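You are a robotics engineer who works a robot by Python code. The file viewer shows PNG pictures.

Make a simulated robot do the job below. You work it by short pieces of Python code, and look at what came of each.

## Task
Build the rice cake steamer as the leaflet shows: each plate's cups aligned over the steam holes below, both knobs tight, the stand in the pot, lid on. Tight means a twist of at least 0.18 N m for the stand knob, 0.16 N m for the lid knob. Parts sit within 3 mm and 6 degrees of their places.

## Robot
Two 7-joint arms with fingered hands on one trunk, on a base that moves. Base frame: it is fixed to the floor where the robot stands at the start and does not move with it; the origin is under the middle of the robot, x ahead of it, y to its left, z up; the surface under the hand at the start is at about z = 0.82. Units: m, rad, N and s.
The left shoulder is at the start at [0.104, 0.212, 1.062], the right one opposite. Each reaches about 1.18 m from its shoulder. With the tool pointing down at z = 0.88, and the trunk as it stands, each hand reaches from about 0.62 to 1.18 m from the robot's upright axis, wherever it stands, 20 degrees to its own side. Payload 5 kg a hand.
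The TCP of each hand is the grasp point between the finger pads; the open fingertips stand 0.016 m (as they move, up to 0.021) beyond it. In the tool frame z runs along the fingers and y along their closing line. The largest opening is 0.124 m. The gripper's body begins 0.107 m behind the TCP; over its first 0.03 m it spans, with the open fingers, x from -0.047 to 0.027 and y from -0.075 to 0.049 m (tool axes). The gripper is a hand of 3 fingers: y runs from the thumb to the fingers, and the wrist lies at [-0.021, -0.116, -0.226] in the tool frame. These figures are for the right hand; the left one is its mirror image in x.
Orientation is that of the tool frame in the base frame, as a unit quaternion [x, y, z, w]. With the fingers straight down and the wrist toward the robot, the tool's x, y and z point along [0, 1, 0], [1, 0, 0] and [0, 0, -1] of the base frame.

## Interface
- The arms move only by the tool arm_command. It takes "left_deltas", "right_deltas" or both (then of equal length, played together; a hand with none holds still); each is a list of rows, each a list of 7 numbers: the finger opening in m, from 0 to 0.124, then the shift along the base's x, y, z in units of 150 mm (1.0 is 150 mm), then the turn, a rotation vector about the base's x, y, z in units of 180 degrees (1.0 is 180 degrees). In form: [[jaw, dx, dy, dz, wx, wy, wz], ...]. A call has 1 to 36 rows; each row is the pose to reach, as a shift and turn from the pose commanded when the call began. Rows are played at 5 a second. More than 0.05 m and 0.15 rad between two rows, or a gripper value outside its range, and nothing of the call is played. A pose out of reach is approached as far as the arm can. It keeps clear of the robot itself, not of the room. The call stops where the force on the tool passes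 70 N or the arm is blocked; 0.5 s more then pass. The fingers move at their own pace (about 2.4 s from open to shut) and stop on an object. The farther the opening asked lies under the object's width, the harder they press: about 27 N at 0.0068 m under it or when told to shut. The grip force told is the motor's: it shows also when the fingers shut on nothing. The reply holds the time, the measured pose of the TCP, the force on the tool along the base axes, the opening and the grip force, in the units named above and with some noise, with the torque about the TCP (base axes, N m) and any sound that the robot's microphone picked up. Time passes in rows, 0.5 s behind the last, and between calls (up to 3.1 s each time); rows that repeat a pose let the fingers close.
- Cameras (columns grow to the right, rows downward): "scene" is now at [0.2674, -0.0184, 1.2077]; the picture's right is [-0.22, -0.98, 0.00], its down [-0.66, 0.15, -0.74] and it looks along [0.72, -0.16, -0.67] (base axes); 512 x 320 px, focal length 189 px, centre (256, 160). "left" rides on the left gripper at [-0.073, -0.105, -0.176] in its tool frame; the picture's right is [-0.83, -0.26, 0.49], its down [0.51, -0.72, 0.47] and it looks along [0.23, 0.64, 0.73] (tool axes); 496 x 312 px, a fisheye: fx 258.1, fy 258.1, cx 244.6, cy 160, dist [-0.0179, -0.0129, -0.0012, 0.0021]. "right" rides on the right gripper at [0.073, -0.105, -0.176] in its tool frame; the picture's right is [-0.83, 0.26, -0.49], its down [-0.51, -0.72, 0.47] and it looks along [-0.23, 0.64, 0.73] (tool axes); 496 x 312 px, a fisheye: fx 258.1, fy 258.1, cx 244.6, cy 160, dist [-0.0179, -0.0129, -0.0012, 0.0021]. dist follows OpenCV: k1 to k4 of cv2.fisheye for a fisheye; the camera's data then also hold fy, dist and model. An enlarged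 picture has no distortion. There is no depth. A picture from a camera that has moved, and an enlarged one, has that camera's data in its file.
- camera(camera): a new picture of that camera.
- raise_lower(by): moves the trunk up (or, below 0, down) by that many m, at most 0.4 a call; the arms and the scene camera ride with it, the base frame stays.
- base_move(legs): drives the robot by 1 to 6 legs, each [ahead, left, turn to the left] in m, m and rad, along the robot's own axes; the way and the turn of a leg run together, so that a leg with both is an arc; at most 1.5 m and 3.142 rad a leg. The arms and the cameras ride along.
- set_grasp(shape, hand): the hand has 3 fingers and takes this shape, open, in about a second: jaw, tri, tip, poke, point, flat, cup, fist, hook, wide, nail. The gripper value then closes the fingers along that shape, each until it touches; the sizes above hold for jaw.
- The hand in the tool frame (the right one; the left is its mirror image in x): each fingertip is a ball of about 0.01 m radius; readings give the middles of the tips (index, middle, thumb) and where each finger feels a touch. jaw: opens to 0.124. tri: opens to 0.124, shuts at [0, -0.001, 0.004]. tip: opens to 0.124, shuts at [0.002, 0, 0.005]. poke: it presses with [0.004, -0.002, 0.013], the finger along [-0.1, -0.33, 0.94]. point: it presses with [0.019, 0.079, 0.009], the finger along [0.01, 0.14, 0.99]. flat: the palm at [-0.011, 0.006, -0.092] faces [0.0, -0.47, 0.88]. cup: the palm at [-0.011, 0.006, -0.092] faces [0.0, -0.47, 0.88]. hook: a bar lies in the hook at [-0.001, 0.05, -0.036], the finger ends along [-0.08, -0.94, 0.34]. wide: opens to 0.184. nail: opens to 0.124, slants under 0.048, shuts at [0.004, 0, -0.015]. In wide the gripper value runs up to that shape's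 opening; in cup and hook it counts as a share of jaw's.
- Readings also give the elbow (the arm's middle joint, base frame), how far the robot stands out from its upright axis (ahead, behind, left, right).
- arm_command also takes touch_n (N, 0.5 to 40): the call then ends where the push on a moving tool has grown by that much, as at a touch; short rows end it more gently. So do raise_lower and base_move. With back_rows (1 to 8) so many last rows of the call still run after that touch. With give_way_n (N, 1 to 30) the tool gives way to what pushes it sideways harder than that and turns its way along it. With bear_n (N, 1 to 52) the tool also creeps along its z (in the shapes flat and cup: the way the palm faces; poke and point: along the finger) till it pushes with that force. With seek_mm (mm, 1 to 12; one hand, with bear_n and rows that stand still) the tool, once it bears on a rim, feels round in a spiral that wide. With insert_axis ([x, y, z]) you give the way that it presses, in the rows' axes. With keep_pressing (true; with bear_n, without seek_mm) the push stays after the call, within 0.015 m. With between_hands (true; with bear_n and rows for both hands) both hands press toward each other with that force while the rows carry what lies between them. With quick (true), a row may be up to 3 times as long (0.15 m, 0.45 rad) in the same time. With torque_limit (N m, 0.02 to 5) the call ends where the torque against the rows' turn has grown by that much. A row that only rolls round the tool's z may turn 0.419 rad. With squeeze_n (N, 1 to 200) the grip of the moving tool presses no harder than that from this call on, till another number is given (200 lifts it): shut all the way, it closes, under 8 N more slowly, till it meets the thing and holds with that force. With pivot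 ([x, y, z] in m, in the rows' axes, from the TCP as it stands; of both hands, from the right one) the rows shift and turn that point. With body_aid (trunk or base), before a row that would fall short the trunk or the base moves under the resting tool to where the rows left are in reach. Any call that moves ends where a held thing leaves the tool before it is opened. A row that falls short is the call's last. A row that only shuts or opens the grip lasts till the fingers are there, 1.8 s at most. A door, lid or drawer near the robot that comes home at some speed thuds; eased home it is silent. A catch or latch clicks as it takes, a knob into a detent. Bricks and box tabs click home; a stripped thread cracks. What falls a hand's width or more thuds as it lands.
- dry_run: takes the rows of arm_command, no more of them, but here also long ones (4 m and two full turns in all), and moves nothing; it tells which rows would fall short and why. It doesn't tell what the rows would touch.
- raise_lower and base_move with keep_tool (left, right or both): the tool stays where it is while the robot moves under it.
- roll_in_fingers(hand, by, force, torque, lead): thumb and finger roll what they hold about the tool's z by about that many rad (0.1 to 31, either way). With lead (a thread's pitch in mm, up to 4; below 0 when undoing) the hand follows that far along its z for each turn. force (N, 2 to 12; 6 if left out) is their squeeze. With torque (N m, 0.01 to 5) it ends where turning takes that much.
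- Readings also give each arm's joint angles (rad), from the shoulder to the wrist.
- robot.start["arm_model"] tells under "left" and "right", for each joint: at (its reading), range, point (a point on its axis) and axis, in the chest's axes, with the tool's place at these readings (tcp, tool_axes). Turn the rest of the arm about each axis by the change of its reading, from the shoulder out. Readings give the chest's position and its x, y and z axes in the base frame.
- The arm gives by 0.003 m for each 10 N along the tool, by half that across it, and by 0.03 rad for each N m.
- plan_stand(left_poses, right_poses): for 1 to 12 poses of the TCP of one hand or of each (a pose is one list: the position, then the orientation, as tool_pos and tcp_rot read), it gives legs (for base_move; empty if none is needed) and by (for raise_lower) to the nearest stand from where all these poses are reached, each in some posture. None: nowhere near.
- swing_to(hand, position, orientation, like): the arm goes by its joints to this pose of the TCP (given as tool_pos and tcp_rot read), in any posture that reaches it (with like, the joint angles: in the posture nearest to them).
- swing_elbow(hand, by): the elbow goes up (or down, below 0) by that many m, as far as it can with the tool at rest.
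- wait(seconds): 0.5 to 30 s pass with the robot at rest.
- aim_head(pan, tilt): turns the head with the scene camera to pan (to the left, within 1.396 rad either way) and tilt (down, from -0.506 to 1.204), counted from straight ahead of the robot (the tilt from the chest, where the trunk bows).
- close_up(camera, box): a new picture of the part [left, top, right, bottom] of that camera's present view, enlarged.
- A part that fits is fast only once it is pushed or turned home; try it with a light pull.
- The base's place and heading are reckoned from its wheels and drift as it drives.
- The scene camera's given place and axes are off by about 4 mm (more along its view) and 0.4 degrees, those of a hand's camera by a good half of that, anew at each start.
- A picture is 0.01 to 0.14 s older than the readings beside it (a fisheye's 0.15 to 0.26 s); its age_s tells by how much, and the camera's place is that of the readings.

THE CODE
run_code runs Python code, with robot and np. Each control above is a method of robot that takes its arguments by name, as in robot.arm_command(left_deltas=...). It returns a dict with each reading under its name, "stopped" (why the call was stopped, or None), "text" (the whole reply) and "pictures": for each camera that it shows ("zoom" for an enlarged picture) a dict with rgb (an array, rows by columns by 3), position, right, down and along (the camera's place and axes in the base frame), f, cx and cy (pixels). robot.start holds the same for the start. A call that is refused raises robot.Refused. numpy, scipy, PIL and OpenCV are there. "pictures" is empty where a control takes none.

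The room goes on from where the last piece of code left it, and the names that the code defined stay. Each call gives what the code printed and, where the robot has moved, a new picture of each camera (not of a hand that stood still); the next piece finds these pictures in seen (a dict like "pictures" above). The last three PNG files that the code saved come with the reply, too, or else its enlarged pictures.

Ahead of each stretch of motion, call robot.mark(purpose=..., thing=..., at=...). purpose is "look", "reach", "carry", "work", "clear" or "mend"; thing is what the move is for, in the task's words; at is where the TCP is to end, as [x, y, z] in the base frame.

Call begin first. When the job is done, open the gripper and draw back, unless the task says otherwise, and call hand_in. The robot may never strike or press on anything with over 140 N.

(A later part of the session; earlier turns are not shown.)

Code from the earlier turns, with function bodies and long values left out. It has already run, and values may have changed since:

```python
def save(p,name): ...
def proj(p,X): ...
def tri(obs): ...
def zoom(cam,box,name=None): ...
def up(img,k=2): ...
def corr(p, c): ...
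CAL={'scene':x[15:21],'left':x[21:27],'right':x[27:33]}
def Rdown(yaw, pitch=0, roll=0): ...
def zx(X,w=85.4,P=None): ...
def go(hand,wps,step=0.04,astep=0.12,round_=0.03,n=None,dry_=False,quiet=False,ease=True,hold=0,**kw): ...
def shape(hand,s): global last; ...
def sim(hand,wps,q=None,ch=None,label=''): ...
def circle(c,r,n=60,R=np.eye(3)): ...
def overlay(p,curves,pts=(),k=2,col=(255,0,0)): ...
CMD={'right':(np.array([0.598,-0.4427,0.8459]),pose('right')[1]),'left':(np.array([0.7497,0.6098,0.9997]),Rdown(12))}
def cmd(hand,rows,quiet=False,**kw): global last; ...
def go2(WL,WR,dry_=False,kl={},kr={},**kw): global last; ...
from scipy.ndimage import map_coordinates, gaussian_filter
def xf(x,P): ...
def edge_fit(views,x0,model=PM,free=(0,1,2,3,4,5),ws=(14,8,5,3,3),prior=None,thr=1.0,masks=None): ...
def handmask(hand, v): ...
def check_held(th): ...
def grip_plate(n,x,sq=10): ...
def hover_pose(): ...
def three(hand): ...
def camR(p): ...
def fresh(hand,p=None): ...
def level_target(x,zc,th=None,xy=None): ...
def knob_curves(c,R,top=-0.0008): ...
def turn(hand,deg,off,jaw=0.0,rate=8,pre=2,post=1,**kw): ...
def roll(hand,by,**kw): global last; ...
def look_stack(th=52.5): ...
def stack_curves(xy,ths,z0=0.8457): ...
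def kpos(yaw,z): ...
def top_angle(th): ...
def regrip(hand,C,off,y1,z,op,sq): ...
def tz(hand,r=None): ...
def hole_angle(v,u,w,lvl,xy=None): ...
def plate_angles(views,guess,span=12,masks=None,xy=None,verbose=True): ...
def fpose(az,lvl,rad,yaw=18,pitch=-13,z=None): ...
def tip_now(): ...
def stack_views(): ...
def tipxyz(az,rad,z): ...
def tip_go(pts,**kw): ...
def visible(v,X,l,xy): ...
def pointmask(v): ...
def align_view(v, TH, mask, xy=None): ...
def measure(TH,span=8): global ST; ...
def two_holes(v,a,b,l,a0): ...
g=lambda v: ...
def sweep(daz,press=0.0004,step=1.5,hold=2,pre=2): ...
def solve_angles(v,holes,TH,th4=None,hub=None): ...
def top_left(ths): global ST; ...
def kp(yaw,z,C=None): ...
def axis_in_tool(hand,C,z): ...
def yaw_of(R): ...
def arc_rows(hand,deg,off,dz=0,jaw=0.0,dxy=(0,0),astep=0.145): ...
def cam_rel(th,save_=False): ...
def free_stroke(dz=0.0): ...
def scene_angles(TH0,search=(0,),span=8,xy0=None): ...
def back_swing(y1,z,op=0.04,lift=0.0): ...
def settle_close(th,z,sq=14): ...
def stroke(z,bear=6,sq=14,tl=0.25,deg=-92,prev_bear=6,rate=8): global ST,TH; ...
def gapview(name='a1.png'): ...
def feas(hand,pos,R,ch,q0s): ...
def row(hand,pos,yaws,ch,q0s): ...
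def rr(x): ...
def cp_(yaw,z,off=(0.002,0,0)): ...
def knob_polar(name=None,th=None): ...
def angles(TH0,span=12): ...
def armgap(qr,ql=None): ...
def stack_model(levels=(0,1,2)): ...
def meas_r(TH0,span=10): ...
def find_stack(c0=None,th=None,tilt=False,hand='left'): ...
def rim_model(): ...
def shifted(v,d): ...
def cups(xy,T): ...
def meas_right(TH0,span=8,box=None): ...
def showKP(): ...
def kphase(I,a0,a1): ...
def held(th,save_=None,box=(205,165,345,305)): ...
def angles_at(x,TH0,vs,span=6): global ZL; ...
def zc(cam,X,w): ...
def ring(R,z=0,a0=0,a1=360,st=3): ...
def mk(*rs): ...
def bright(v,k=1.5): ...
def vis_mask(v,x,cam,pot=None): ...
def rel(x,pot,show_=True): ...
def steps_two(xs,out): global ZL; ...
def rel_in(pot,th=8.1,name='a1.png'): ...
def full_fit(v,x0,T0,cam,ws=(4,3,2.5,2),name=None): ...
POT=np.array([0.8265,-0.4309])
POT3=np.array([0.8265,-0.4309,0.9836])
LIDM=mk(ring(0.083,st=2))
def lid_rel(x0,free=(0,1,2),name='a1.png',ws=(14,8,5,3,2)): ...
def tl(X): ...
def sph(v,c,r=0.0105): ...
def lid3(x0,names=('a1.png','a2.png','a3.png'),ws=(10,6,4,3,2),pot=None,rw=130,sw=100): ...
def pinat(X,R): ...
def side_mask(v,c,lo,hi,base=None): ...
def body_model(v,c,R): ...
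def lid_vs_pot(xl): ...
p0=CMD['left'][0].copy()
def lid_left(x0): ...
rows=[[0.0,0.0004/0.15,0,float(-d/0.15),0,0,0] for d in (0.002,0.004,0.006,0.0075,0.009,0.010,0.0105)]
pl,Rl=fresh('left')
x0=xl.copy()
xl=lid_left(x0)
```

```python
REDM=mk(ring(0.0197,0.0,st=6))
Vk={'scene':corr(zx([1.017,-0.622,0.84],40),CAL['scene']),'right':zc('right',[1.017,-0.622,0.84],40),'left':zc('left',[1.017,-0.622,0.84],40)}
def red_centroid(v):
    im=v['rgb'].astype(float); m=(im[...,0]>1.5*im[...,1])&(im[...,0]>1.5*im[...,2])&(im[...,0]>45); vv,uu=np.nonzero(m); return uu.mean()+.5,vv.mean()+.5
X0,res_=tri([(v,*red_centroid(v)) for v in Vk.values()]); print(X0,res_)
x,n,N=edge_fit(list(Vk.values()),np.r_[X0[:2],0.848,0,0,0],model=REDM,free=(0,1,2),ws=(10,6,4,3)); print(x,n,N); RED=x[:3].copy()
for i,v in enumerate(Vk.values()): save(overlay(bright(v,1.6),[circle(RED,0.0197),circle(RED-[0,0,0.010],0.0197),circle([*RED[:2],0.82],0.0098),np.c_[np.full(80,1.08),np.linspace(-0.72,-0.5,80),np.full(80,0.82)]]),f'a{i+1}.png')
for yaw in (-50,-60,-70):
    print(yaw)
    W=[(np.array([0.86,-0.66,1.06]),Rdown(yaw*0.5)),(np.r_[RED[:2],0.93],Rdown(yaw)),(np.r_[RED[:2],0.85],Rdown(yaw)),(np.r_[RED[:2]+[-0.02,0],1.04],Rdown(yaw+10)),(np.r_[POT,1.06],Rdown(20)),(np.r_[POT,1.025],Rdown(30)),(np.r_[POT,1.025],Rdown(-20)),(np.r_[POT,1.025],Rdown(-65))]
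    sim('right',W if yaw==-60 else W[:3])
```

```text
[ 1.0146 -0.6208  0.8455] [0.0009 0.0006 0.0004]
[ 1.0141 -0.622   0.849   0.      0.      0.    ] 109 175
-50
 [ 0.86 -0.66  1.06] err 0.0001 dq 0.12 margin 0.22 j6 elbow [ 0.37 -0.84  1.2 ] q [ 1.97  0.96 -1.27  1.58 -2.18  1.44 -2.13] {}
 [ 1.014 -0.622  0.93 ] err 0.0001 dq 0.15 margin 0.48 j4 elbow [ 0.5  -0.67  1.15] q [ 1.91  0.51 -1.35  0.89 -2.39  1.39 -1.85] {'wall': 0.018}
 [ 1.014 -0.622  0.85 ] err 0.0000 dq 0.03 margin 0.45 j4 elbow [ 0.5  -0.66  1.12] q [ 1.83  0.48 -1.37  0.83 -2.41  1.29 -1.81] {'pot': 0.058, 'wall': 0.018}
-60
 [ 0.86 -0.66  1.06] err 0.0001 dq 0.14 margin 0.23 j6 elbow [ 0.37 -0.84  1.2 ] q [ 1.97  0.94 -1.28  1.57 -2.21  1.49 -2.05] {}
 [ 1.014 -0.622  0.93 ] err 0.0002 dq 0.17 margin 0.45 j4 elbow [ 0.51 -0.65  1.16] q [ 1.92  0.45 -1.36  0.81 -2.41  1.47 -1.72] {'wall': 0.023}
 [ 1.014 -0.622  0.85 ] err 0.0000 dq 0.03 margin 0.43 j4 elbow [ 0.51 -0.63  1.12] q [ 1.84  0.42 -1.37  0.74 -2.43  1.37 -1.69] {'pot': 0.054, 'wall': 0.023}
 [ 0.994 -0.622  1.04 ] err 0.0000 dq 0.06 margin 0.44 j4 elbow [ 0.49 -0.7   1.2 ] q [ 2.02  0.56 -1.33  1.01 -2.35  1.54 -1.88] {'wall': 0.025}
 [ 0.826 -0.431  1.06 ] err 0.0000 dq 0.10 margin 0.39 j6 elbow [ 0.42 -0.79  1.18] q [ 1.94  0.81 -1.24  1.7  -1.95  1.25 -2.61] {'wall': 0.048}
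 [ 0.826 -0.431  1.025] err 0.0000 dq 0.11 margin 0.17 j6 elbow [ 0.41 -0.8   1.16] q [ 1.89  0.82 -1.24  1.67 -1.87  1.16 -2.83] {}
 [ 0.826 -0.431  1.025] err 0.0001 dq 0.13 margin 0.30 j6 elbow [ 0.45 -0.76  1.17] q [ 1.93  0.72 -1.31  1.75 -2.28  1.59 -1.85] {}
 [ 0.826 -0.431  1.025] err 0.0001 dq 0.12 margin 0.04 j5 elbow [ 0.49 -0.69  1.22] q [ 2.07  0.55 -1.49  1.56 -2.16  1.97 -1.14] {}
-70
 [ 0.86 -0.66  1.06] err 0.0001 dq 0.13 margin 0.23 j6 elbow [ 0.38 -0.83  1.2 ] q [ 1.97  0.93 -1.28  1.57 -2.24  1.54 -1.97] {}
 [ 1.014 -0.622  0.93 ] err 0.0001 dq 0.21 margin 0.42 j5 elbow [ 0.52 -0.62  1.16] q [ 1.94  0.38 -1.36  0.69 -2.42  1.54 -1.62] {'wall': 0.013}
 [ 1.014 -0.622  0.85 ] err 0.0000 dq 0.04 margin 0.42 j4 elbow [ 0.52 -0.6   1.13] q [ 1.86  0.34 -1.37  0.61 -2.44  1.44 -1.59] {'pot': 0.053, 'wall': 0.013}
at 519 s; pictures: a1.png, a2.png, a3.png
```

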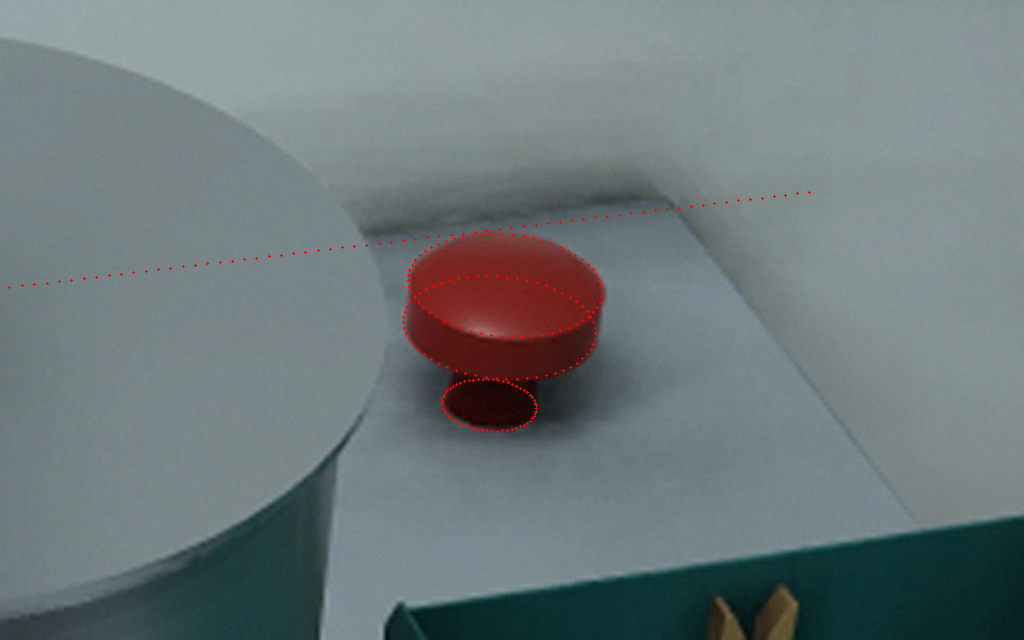

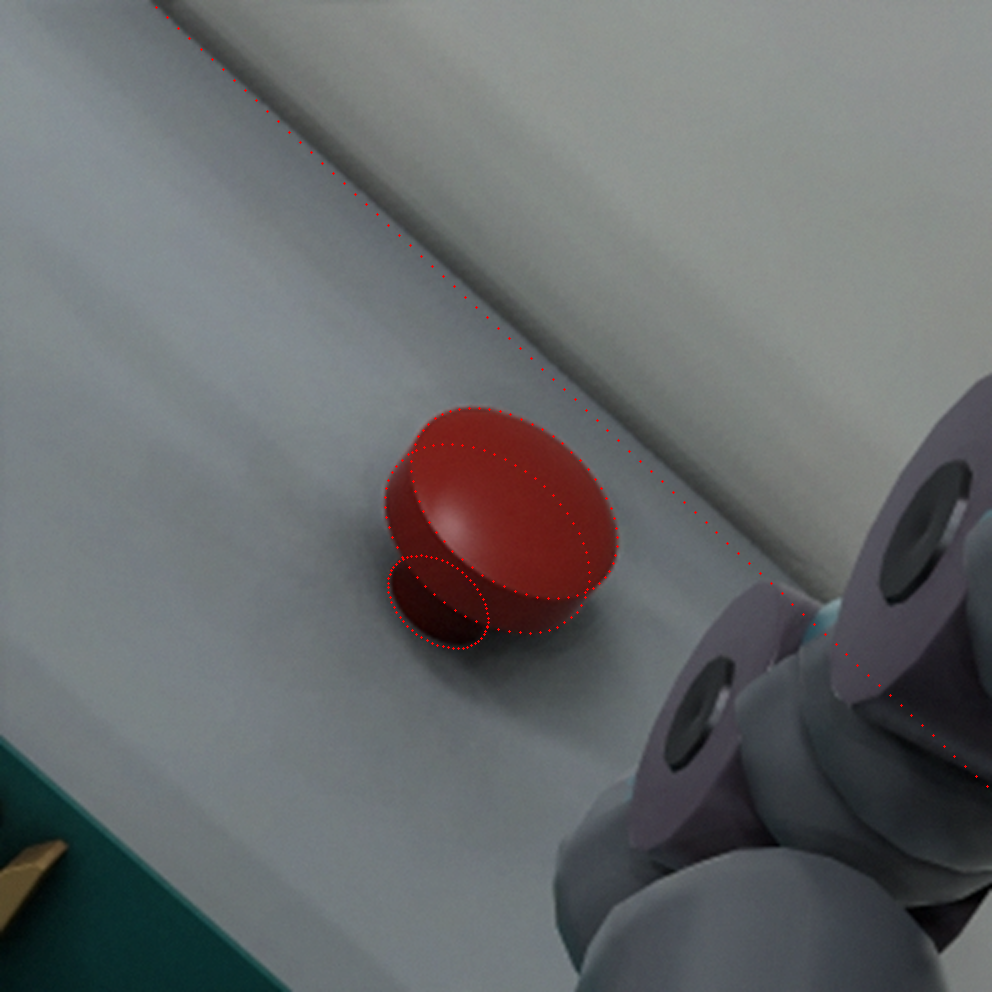

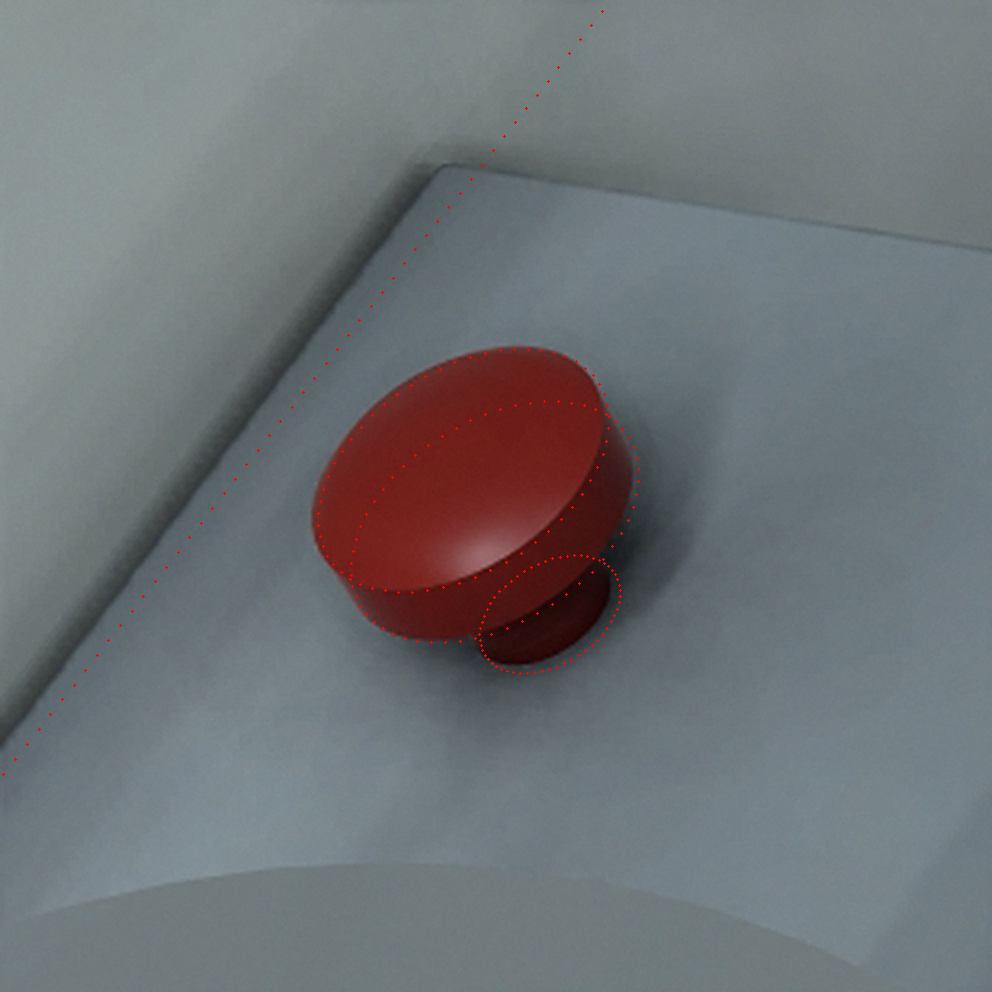

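```python
robot.mark(purpose='clear',thing='lid',at=[0.78,-0.17,1.0])
r=cmd('left',[[0.018,0,0,0,0,0,0]]+[[0.018,0,0,z/0.15,0,0,0] for z in (0.004,0.014,0.028)],quiet=True)
shape('right','jaw')
p,R=fresh('right'); CMD['right']=(p,Rdown(15.4))
JR=np.array([-0.0036,0.0,0.0]); YK=-58
def kr(C,yaw,z): return np.r_[np.array(C)[:2],z]-Rdown(yaw)@JR
WL=[(np.array([0.815,-0.39,1.055]),Rdown(-32),0.03),(np.array([0.785,-0.24,1.045]),Rdown(-35),0.03),(np.array([0.78,-0.17,0.985]),Rdown(-35),0.03)]
WR=[(np.array([0.86,-0.67,1.05]),Rdown(-28),0.07),(kr(RED+[-0.015,-0.004,0],YK+4,0.96),Rdown(YK+4),0.058),(kr(RED,YK,0.885),Rdown(YK),0.058)]
ql=sim('left',WL); qr=sim('right',WR); print(armgap(qr,ql))
go2(WL,WR,dry_=True,kr=dict(step=0.04,astep=0.12,round_=0.04))
robot.mark(purpose='reach',thing='lid knob',at=[float(v) for v in kr(RED,YK,0.85)])
r=go2(WL,WR,kr=dict(step=0.04,astep=0.12,round_=0.04))
def red_rel(x0,name='a1.png',free=(0,1),w=60,ws=(14,8,5,3)):
    pr,Rr=fresh('right'); v=zc('right',x0[:3],w)
    x,n,N=edge_fit([v],x0,model=mk(ring(0.0197,0.0,st=4)),free=free,ws=ws,masks=[handmask('right',v)])
    print('knob top edge',x[:3],n,N,'in tool mm',np.round(Rr.T@(x[:3]-pr)*1000,1)); save(overlay(bright(v,1.6),[xf(x,ring(0.0197)[0]),xf(x,ring(0.0197,-0.01)[0]),xf(x,ring(0.0098,-0.028)[0])]),name); return x
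xk=red_rel(np.r_[RED[:2],0.8485,0,0,0])
```

```text
t 521.7 stopped: None
right [ 0.6502 -0.7224  1.0891] err [-0.2  0.  -0.4] yaw/tilts [15.4  0.3 -0. ] F [-0.1, 0.1, 0.2] T [0.0, 0.02, -0.02] w 0.1151 g 0.1
   tips [[0.0089, 0.072, 0.0043], [-0.0159, 0.0611, 0.0048], [0.002, -0.0674, 0.0042]] q [1.915, 1.47, -1.182, 1.953, -1.639, 1.166, -2.909] elbow [0.1477, -0.9436, 1.2172]
 [ 0.815 -0.39   1.055] err 0.0000 dq 0.07 margin 0.57 j6 elbow [0.53 0.08 1.24] q [ 2.13  0.36 -1.51  1.54 -1.92  1.13 -2.44] {}
 [ 0.785 -0.24   1.045] err 0.0000 dq 0.05 margin 0.41 j6 elbow [0.47 0.22 1.23] q [ 2.1   0.66 -1.5   1.75 -1.85  1.09 -2.59] {}
 [ 0.78  -0.17   0.985] err 0.0000 dq 0.03 margin 0.34 j6 elbow [0.43 0.27 1.2 ] q [ 2.03  0.79 -1.52  1.8  -1.88  1.   -2.67] {}
 [ 0.86 -0.67  1.05] err 0.0001 dq 0.13 margin 0.22 j6 elbow [ 0.37 -0.84  1.19] q [ 1.96  0.96 -1.28  1.57 -2.2   1.45 -2.09] {}
 [ 1.002 -0.624  0.96 ] err 0.0001 dq 0.15 margin 0.48 j4 elbow [ 0.5  -0.68  1.17] q [ 1.94  0.52 -1.35  0.94 -2.39  1.48 -1.79] {'wall': 0.032}
 [ 1.017 -0.62   0.885] err 0.0000 dq 0.06 margin 0.44 j4 elbow [ 0.51 -0.64  1.14] q [ 1.88  0.43 -1.37  0.78 -2.42  1.4  -1.73] {'wall': 0.019}
(np.float64(0.29), (np.int64(13), np.int64(22)))
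16 every row is in reach
left fingertips at the last pose, as now bent (base frame): [[0.792, -0.184, 0.997], [0.784, -0.156, 1.04], [0.761, -0.16, 0.999]]
right fingertips at the last pose, as now bent (base frame): [[1.062, -0.678, 0.882], [1.039, -0.687, 0.881], [0.98, -0.561, 0.884]]
t 525.5 stopped: None
left [ 0.7792 -0.1712  0.9829] err [-0.8 -1.2 -2.1] yaw/tilts [-35.   -0.1  -0.1] F [0.3, -0.2, -0.3] T [-0.01, -0.01, 0.0] w 0.0289 g 0.1
   tips [[-0.0044, 0.0249, -0.0144], [0.0125, -0.0036, -0.0572], [-0.0028, -0.0257, -0.0162]] q [2.021, 0.792, -1.524, 1.798, -1.883, 1.0, -2.665] elbow [0.4331, 0.2665, 1.2002]
right [ 1.0161 -0.6224  0.8856] err [-1.  -2.3  0.6] yaw/tilts [-58.1   0.3   0.2] F [0.3, 0.4, -0.2] T [0.01, -0.01, -0.03] w 0.0574 g 0.1
   tips [[0.0092, 0.0379, 0.005], [-0.0148, 0.0381, 0.0045], [-0.0006, -0.0389, 0.0042]] q [1.878, 0.431, -1.367, 0.77, -2.414, 1.4, -1.738] elbow [0.5081, -0.6401, 1.138]
  > left joints allow a turn about the tool's z of: [0.175, -5.934]
  > right joints allow a turn about the tool's z of: [0.349, -1.047]
knob top edge [ 1.0173 -0.6232  0.8485] 44 50 in tool mm [ 0.2  3.6 36.9]
at 526 s; pictures: scene, right, left, a1.png
```

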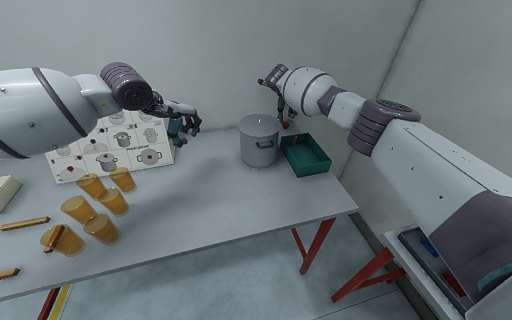

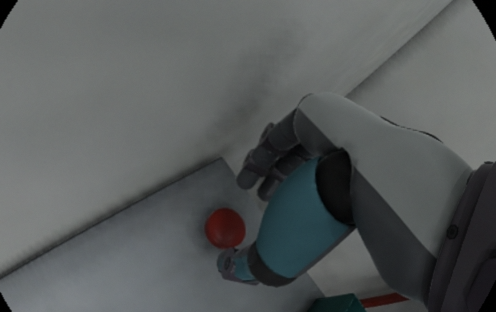

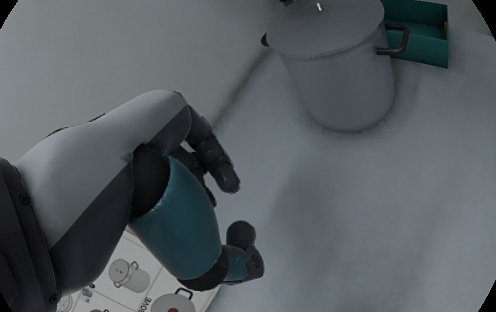

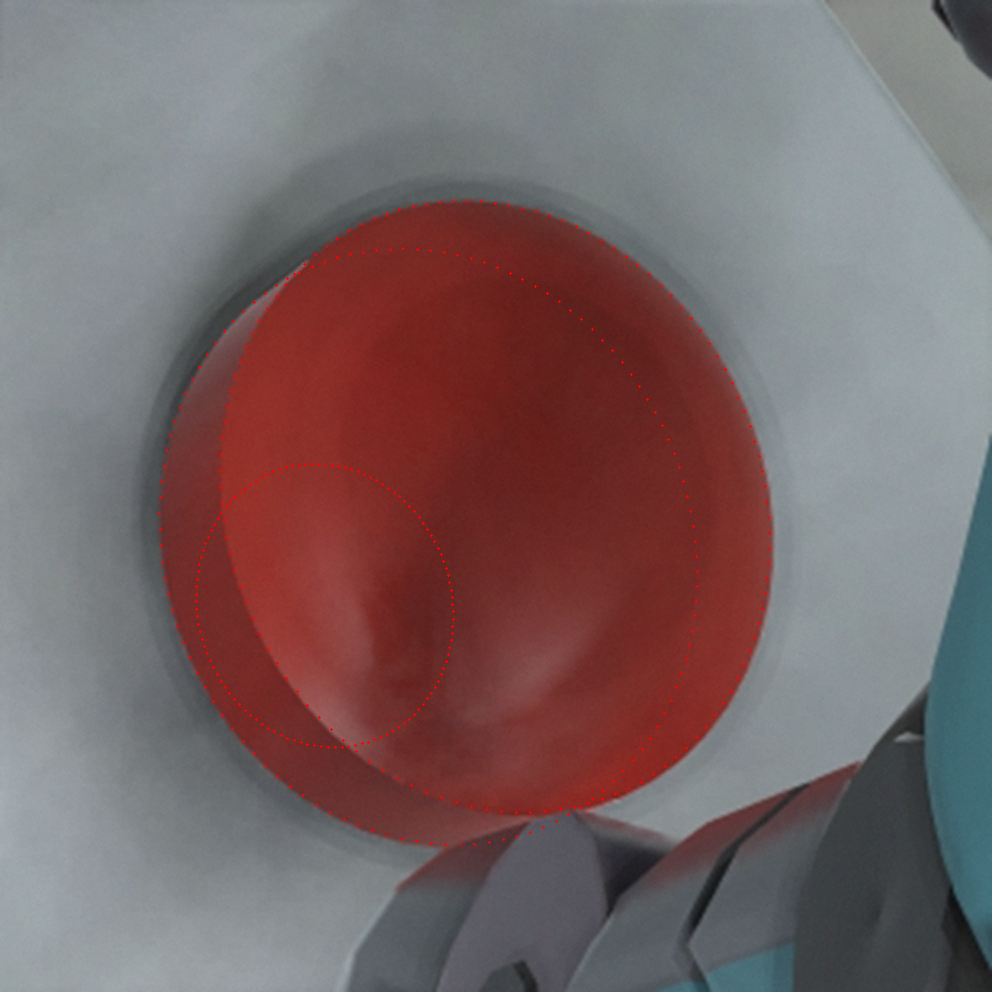

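```python
p0=CMD['right'][0].copy(); R_=CMD['right'][1]
d=R_@np.array([0.0030,0.0024,0])
r=go('right',[(p0+d+[0,0,-0.012],None,0.058),(p0+d+[0,0,-0.0360],None,0.058)],step=0.012,round_=0.004,quiet=True)
xk=red_rel(xk)
r=cmd('right',[[0.0,0,0,0,0,0,0]]*2,squeeze_n=12)
T=r['right_touch']; assert all(t is not None for t in T)
robot.mark(purpose='carry',thing='lid knob',at=[0.8268,-0.432,1.034])
r=go('right',[(CMD['right'][0]+[-0.002,0,0.02],None,0.0)],n=3,quiet=True)
pr,Rr=fresh('right'); xk=red_rel(np.r_[pr+Rr@[-0.0028,0.0012,0.0],0,0,0],free=(0,1,2))
vs=corr(zx(xk[:3]-[0,0,0.01],40),CAL['scene']); save(overlay(bright(vs),[xf(xk,ring(0.0197)[0]),xf(xk,ring(0.0197,-0.01)[0]),xf(xk,ring(0.0098,-0.028)[0])]),'a2.png')
```

```text
knob top edge [ 1.0182 -0.6232  0.8485] 36 39 in tool mm [-3.6  1.4  1.2]
t 528.9 stopped: None
right [ 1.0209 -0.6211  0.849 ] err [-0.1 -0.6 -0. ] yaw/tilts [-58.1   0.3   0.2] F [-0.2, 0.2, 0.5] T [0.03, -0.01, 0.01] w 0.0319 g 8.7
   tips [[0.0087, 0.0237, 0.0047], [-0.016, 0.026, 0.0047], [-0.0004, -0.026, 0.0026]] q [1.848, 0.4, -1.377, 0.702, -2.419, 1.34, -1.735] elbow [0.5106, -0.625, 1.1255]
  > left_mean force: [-0.05, -0.22, -0.1]
  > right_mean force: [-0.06, -0.1, 0.13]
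  > right_touch: [[0.0053, 0.0162, 0.005], [-0.0138, 0.0177, 0.0051], [-0.0032, -0.0192, 0.0028]]
  > right joints allow a turn about the tool's z of: [0.349, -1.047]
knob top edge [ 1.0148 -0.6263  0.8652] 19 21 in tool mm [-4.9  3.1  4.2]
at 530 s; pictures: scene, right, a1.png, a2.png
```

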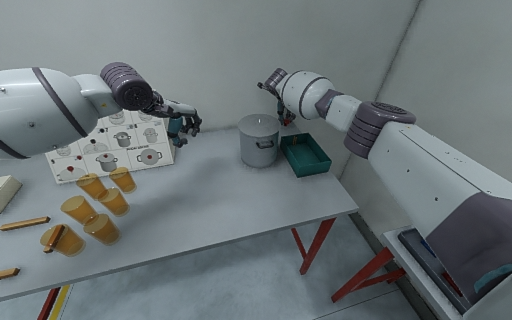

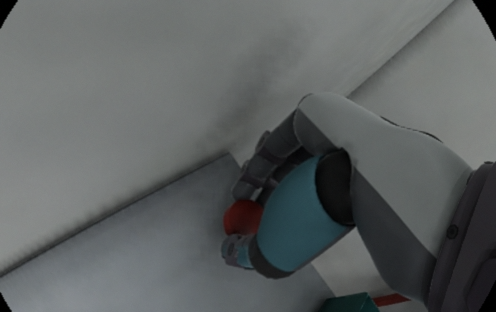

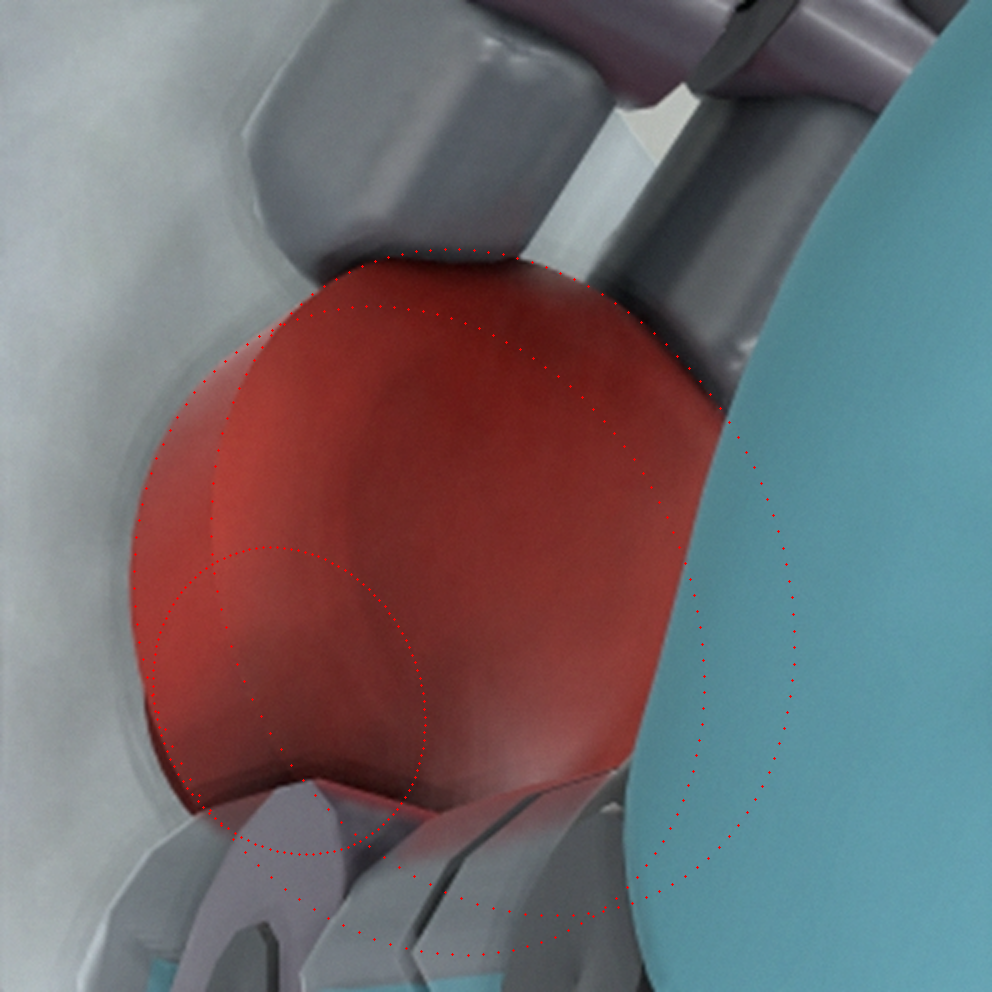

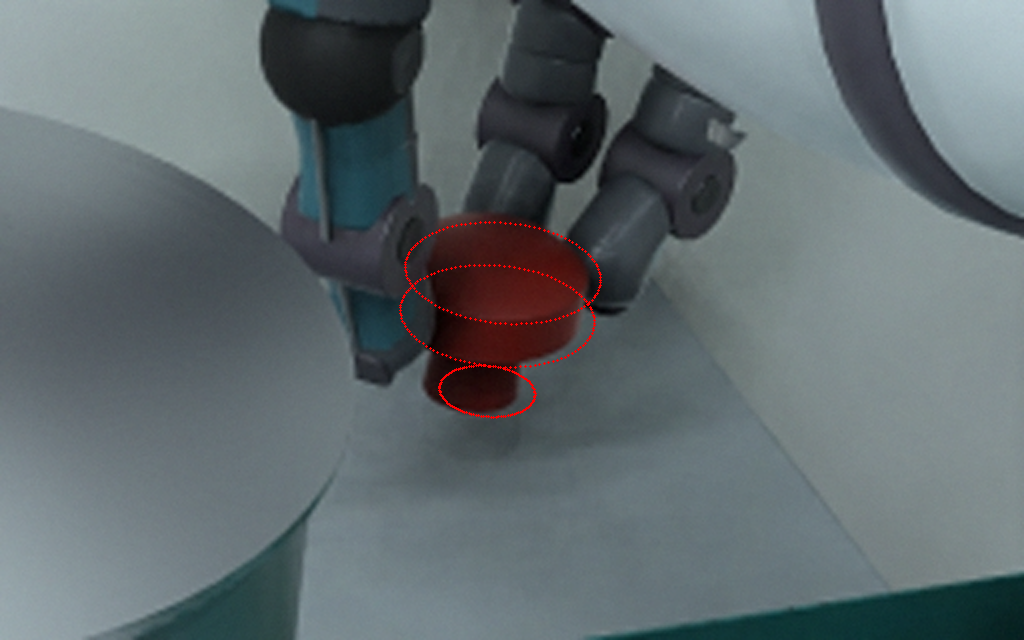

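```python
KN=np.array([-0.0036,0.0013,0.0012]); STUD=np.array([0.8268,-0.4320,1.0061])
def kat(C,yaw,ztop): return np.r_[np.array(C)[:2],ztop]-Rdown(yaw)@KN
Y0=22
W=[(kat([0.995,-0.615],-52,0.97),Rdown(-52),0.0),(kat([0.95,-0.57],-30,1.06),Rdown(-30),0.0),(kat(STUD+[0.008,-0.008,0],Y0-4,1.06),Rdown(Y0-4),0.0),(kat(STUD,Y0,1.040),Rdown(Y0),0.0)]
q=sim('right',W); print(armgap(q))
r=go('right',W,step=0.035,astep=0.12,round_=0.025,hold=1)
def lid_r(x0,name='a1.png',free=(0,1,2)):
    pr,Rr=fresh('right'); v=corr(zoom('right',[104,70,346,312]),CAL['right'])
    x,n,N=edge_fit([v],x0,model=LIDM,free=free,ws=(8,5,3,2),masks=[handmask('right',v)])
    if name: save(overlay(bright(v,1.3),[xf(x,LIDM[0])],[x[:3]+[0,0,0.0207]]),name)
    return x,n,N,Rr.T@(x[:3]+[0,0,0.0207]-pr)
def knob_r(zt=0.0012,name='a3.png'):
    pr,Rr=fresh('right'); c=pr+Rr@np.r_[KN[:2],zt]; v=zc('right',c,60)
    x,n,N=edge_fit([v],np.r_[c,0,0,0],model=mk(ring(0.0197,0.0,st=3)),free=(0,1),ws=(10,6,4,3),masks=[handmask('right',v)])
    if name: save(overlay(bright(v,1.6),[xf(x,ring(0.0197)[0]),xf(x,ring(0.0197,-0.01)[0]),xf(x,ring(0.0098,-0.028)[0])]),name)
    return x,n,N,Rr.T@(x[:3]-pr)
L=lid_r(np.r_[STUD[:2],0.9854,0,0,0]); K=knob_r(); print(L,K,sep='\n'); print('knob-stud mm',np.round((K[0][:3]-L[0][:3]-[0,0,0.0207+0.028])*1000,1))
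def scene_gap(name='a2.png',w=30):
    vs=corr(zx(STUD+[0,0,0.008],w),CAL['scene']); save(up((np.clip(vs['rgb']/170,0,1)**0.75*255).astype(np.uint8)),name); return vs
vs=scene_gap()
```

```text
[ 0.997 -0.612  0.971] err 0.0000 dq 0.08 margin 0.46 j4 elbow [ 0.49 -0.69  1.17] q [ 1.95  0.54 -1.35  0.99 -2.37  1.49 -1.8 ] {'wall': 0.021}
 [ 0.951 -0.566  1.061] err 0.0000 dq 0.10 margin 0.51 j4 elbow [ 0.46 -0.74  1.2 ] q [ 2.01  0.67 -1.31  1.3  -2.26  1.48 -2.05] {'wall': 0.045}
 [ 0.832 -0.437  1.061] err 0.0000 dq 0.07 margin 0.42 j6 elbow [ 0.42 -0.79  1.19] q [ 1.95  0.81 -1.25  1.69 -1.96  1.25 -2.58] {}
 [ 0.824 -0.429  1.041] err 0.0000 dq 0.06 margin 0.36 j6 elbow [ 0.42 -0.8   1.18] q [ 1.92  0.82 -1.26  1.71 -1.95  1.21 -2.64] {}
(np.float64(0.179), (np.int64(22), np.int64(22)))
t 533.8 stopped: None
right [ 0.8251 -0.4314  1.0418] err [ 0.9 -2.3  0.6] yaw/tilts [21.9  0.5 -0.1] F [0.1, 0.1, -1.3] T [0.02, 0.01, 0.01] w 0.0304 g 8.9
   tips [[0.0097, 0.0228, 0.0047], [-0.016, 0.026, 0.0047], [-0.0004, -0.0265, 0.0045]] q [1.906, 0.812, -1.236, 1.702, -1.951, 1.229, -2.649] elbow [0.4168, -0.7967, 1.1748]
  > right_touch: [[0.005, 0.0171, 0.0047], [-0.0139, 0.0182, 0.0052], [-0.002, -0.0198, 0.0035]]
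  > right joints allow a turn about the tool's z of: [5.934, -0.175]
(array([ 0.8241, -0.4319,  0.9849,  0.    ,  0.    ,  0.    ]), 115, 115, array([-0.0011,  0.0014,  0.0351]))
(array([ 0.8252, -0.4345,  1.0396,  0.    ,  0.    ,  0.    ]), 35, 47, array([-0.0039,  0.0012,  0.0012]))
knob-stud mm [ 1.1 -2.5  5.9]
at 534 s; pictures: scene, right, a1.png, a3.png, a2.png
```

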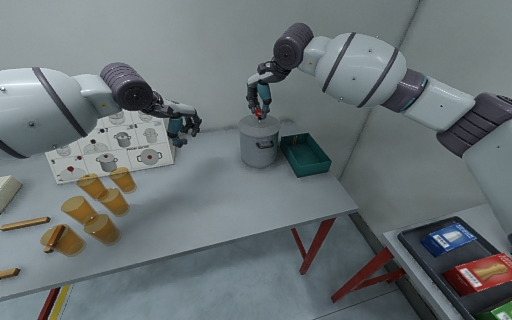

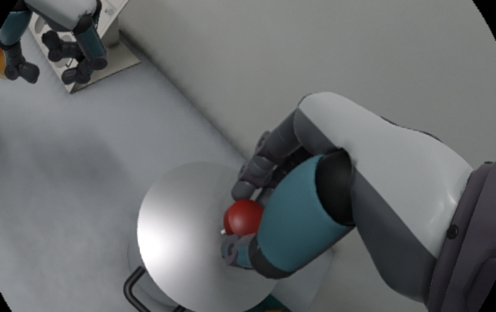

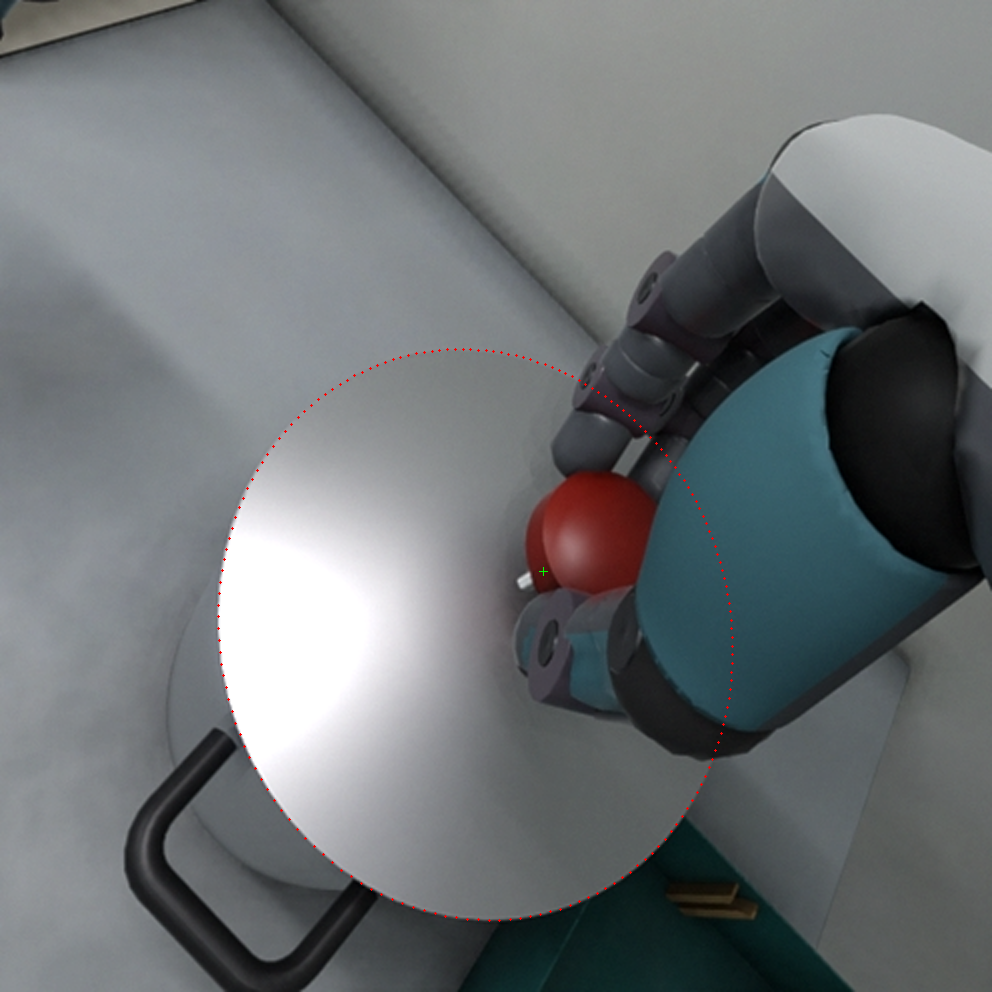

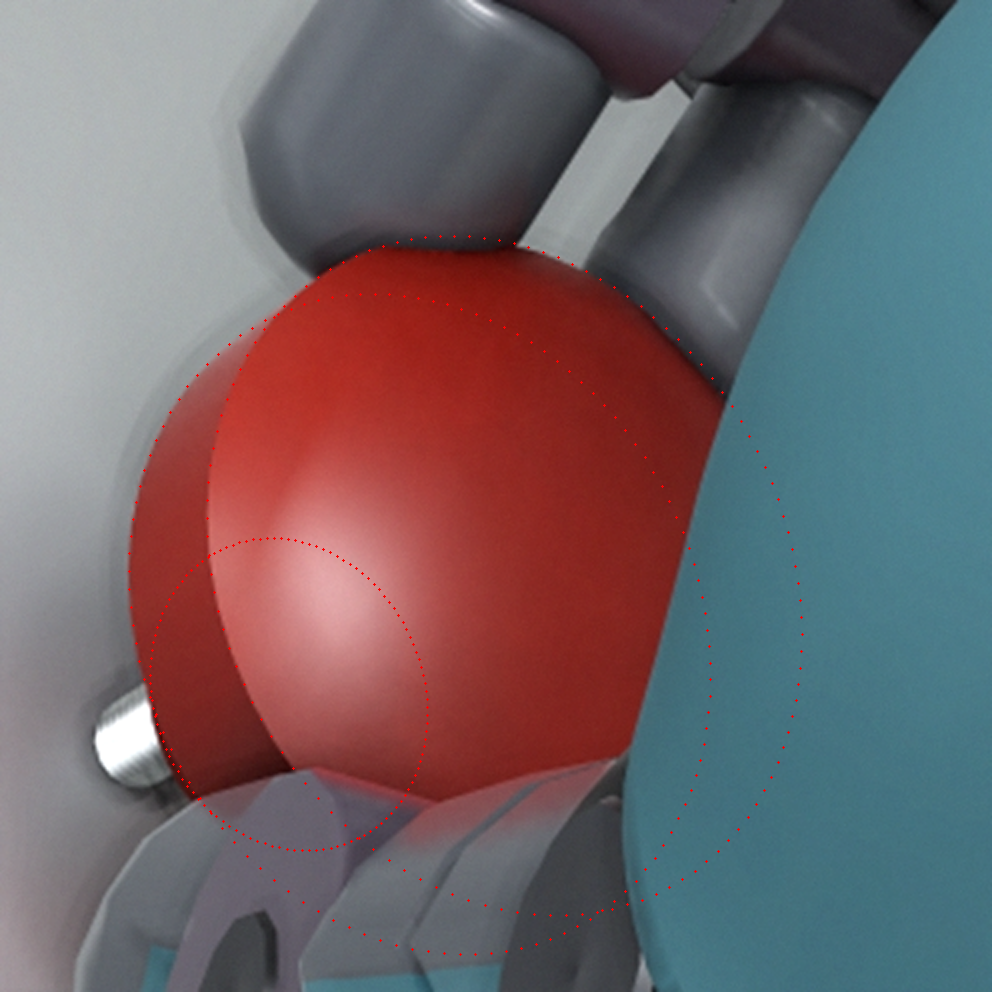

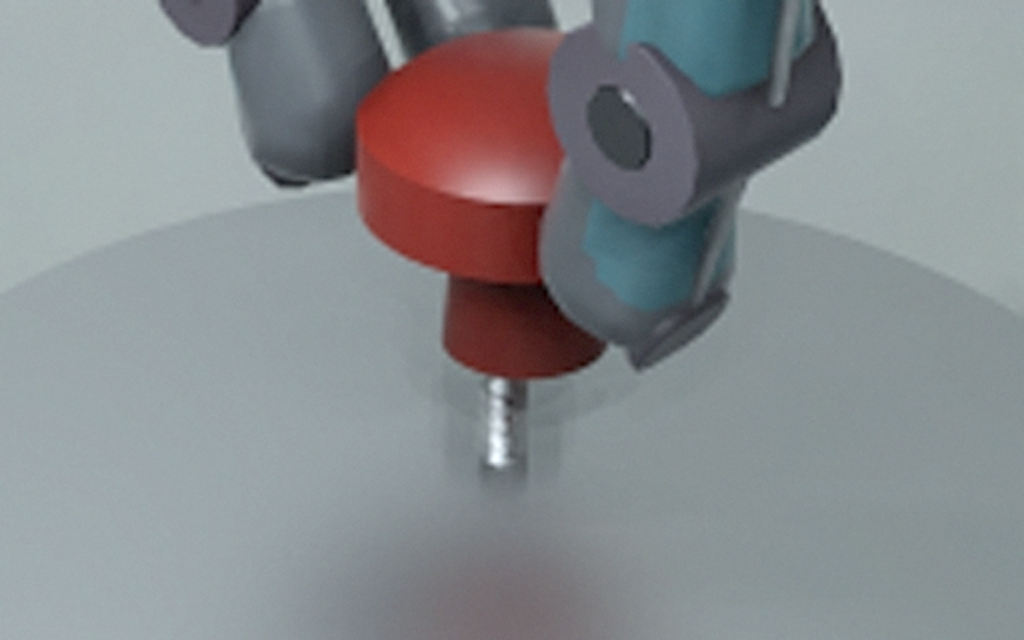

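```python
p0=CMD['right'][0].copy()
r=go('right',[(p0+[-0.0009,0.0026,-0.0035],None,0.0)],n=2,hold=1,quiet=True)
L=lid_r(L[0]); K=knob_r(); print(L,K,sep='\n'); print('knob-stud mm',np.round((K[0][:3]-L[0][:3]-[0,0,0.0207+0.028])*1000,1))
vs=scene_gap()
```

```text
(array([ 0.826 , -0.4311,  0.9855,  0.    ,  0.    ,  0.    ]), 107, 109, array([-0.004 ,  0.0026,  0.0309]))
(array([ 0.825 , -0.4315,  1.0359,  0.    ,  0.    ,  0.    ]), 36, 38, array([-0.0039,  0.0013,  0.0012]))
knob-stud mm [-1.  -0.4  1.7]
at 534 s; pictures: scene, right, a1.png, a3.png, a2.png
```

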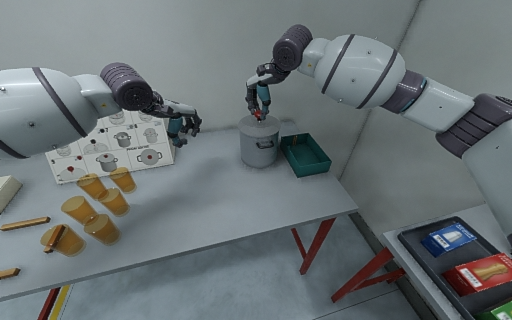

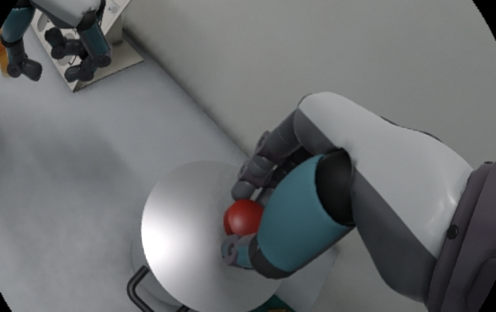

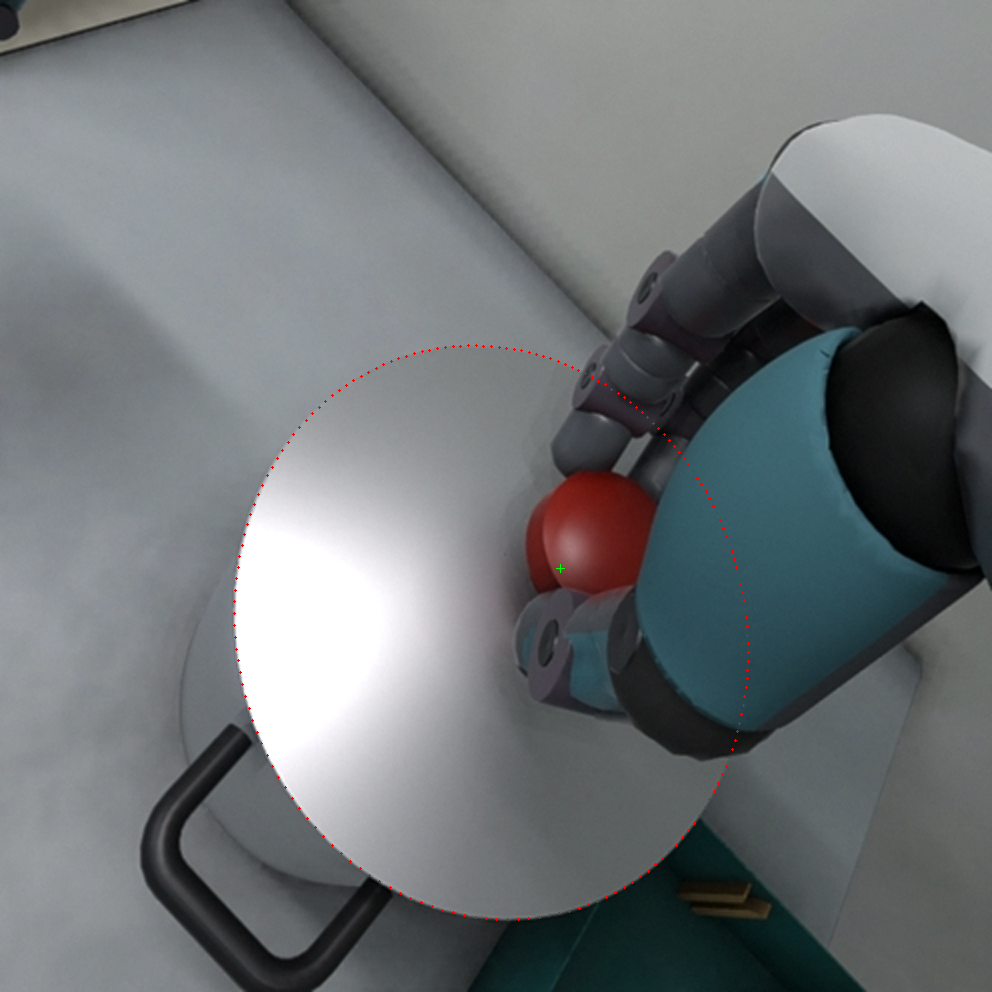

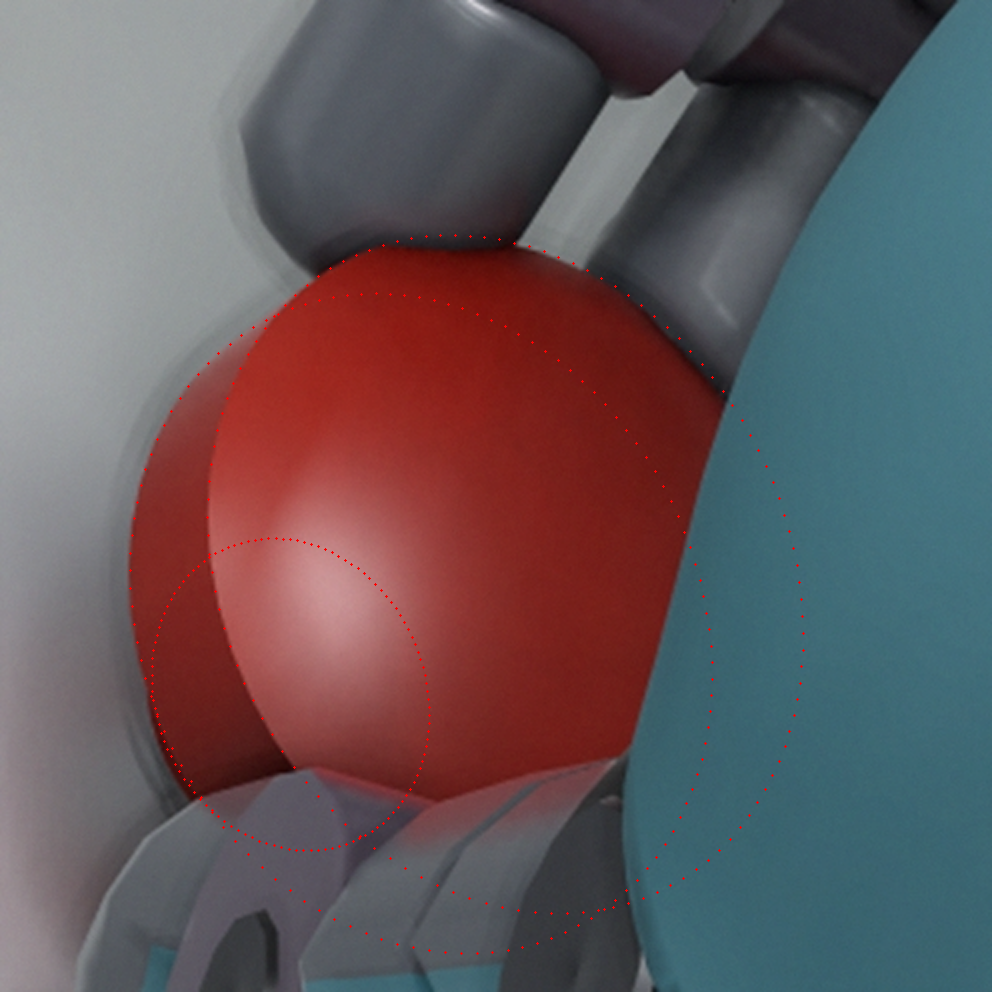

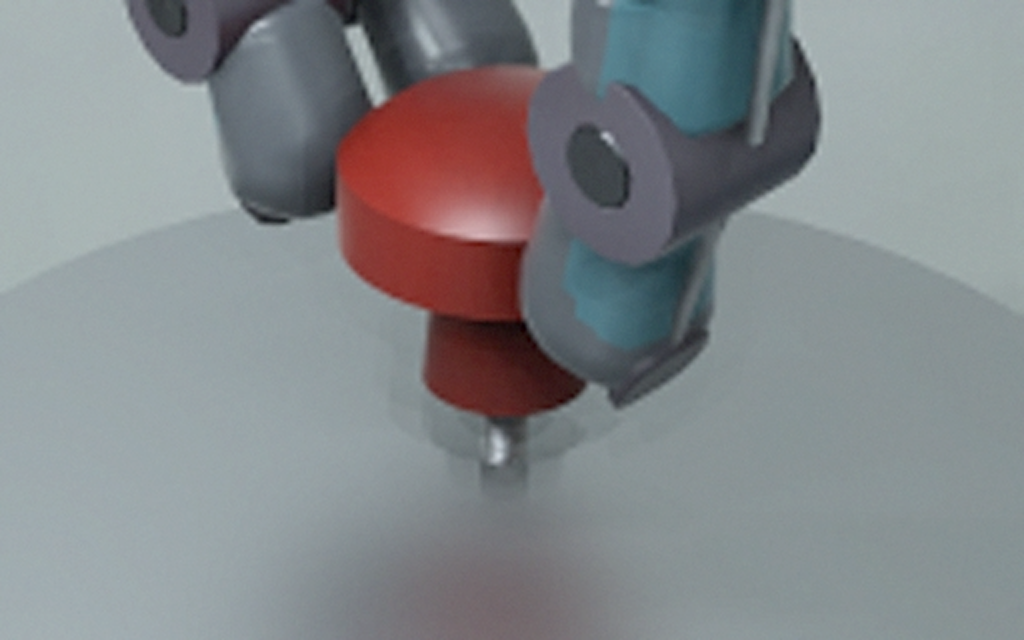

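```python
robot.mark(purpose='work',thing='lid knob',at=[0.824,-0.429,1.025])
r=cmd('right',[[0.0,0.0007/0.15,0.0001/0.15,-0.001/0.15,0,0,0]]*7,bear_n=4)
L=lid_r(L[0]); K=knob_r(); print(L,K,sep='\n'); print('knob-stud mm',np.round((K[0][:3]-L[0][:3]-[0,0,0.0207+0.028])*1000,1))
vs=scene_gap()
```

```text
t 536.4 stopped: None
right [ 0.8233 -0.4284  1.0281] err [0. 0. 0.] yaw/tilts [21.8  0.4  0. ] F [0.4, -0.3, 3.1] T [0.03, -0.01, -0.02] w 0.0308 g 12.0
   tips [[0.0083, 0.0231, 0.0051], [-0.0164, 0.0252, 0.004], [-0.0004, -0.0265, 0.0045]] q [1.888, 0.81, -1.243, 1.707, -1.969, 1.211, -2.637] elbow [0.417, -0.7934, 1.163]
  > left_mean force: [0.0, 0.3, -0.09]
  > right_mean force: [0.29, -0.14, 0.91]
  > right_touch: [[0.0052, 0.0172, 0.005], [-0.0142, 0.0165, 0.0053], [-0.0013, -0.0193, 0.0037]]
  > right joints allow a turn about the tool's z of: [5.934, -0.175]
(array([ 0.8249, -0.4311,  0.9857,  0.    ,  0.    ,  0.    ]), 109, 109, array([-0.0047,  0.0014,  0.0211]))
(array([ 0.8246, -0.4306,  1.0264,  0.    ,  0.    ,  0.    ]), 43, 47, array([-0.0041,  0.0012,  0.0012]))
knob-stud mm [-0.3  0.5 -8.1]
at 536 s; pictures: scene, right, a1.png, a3.png, a2.png
```

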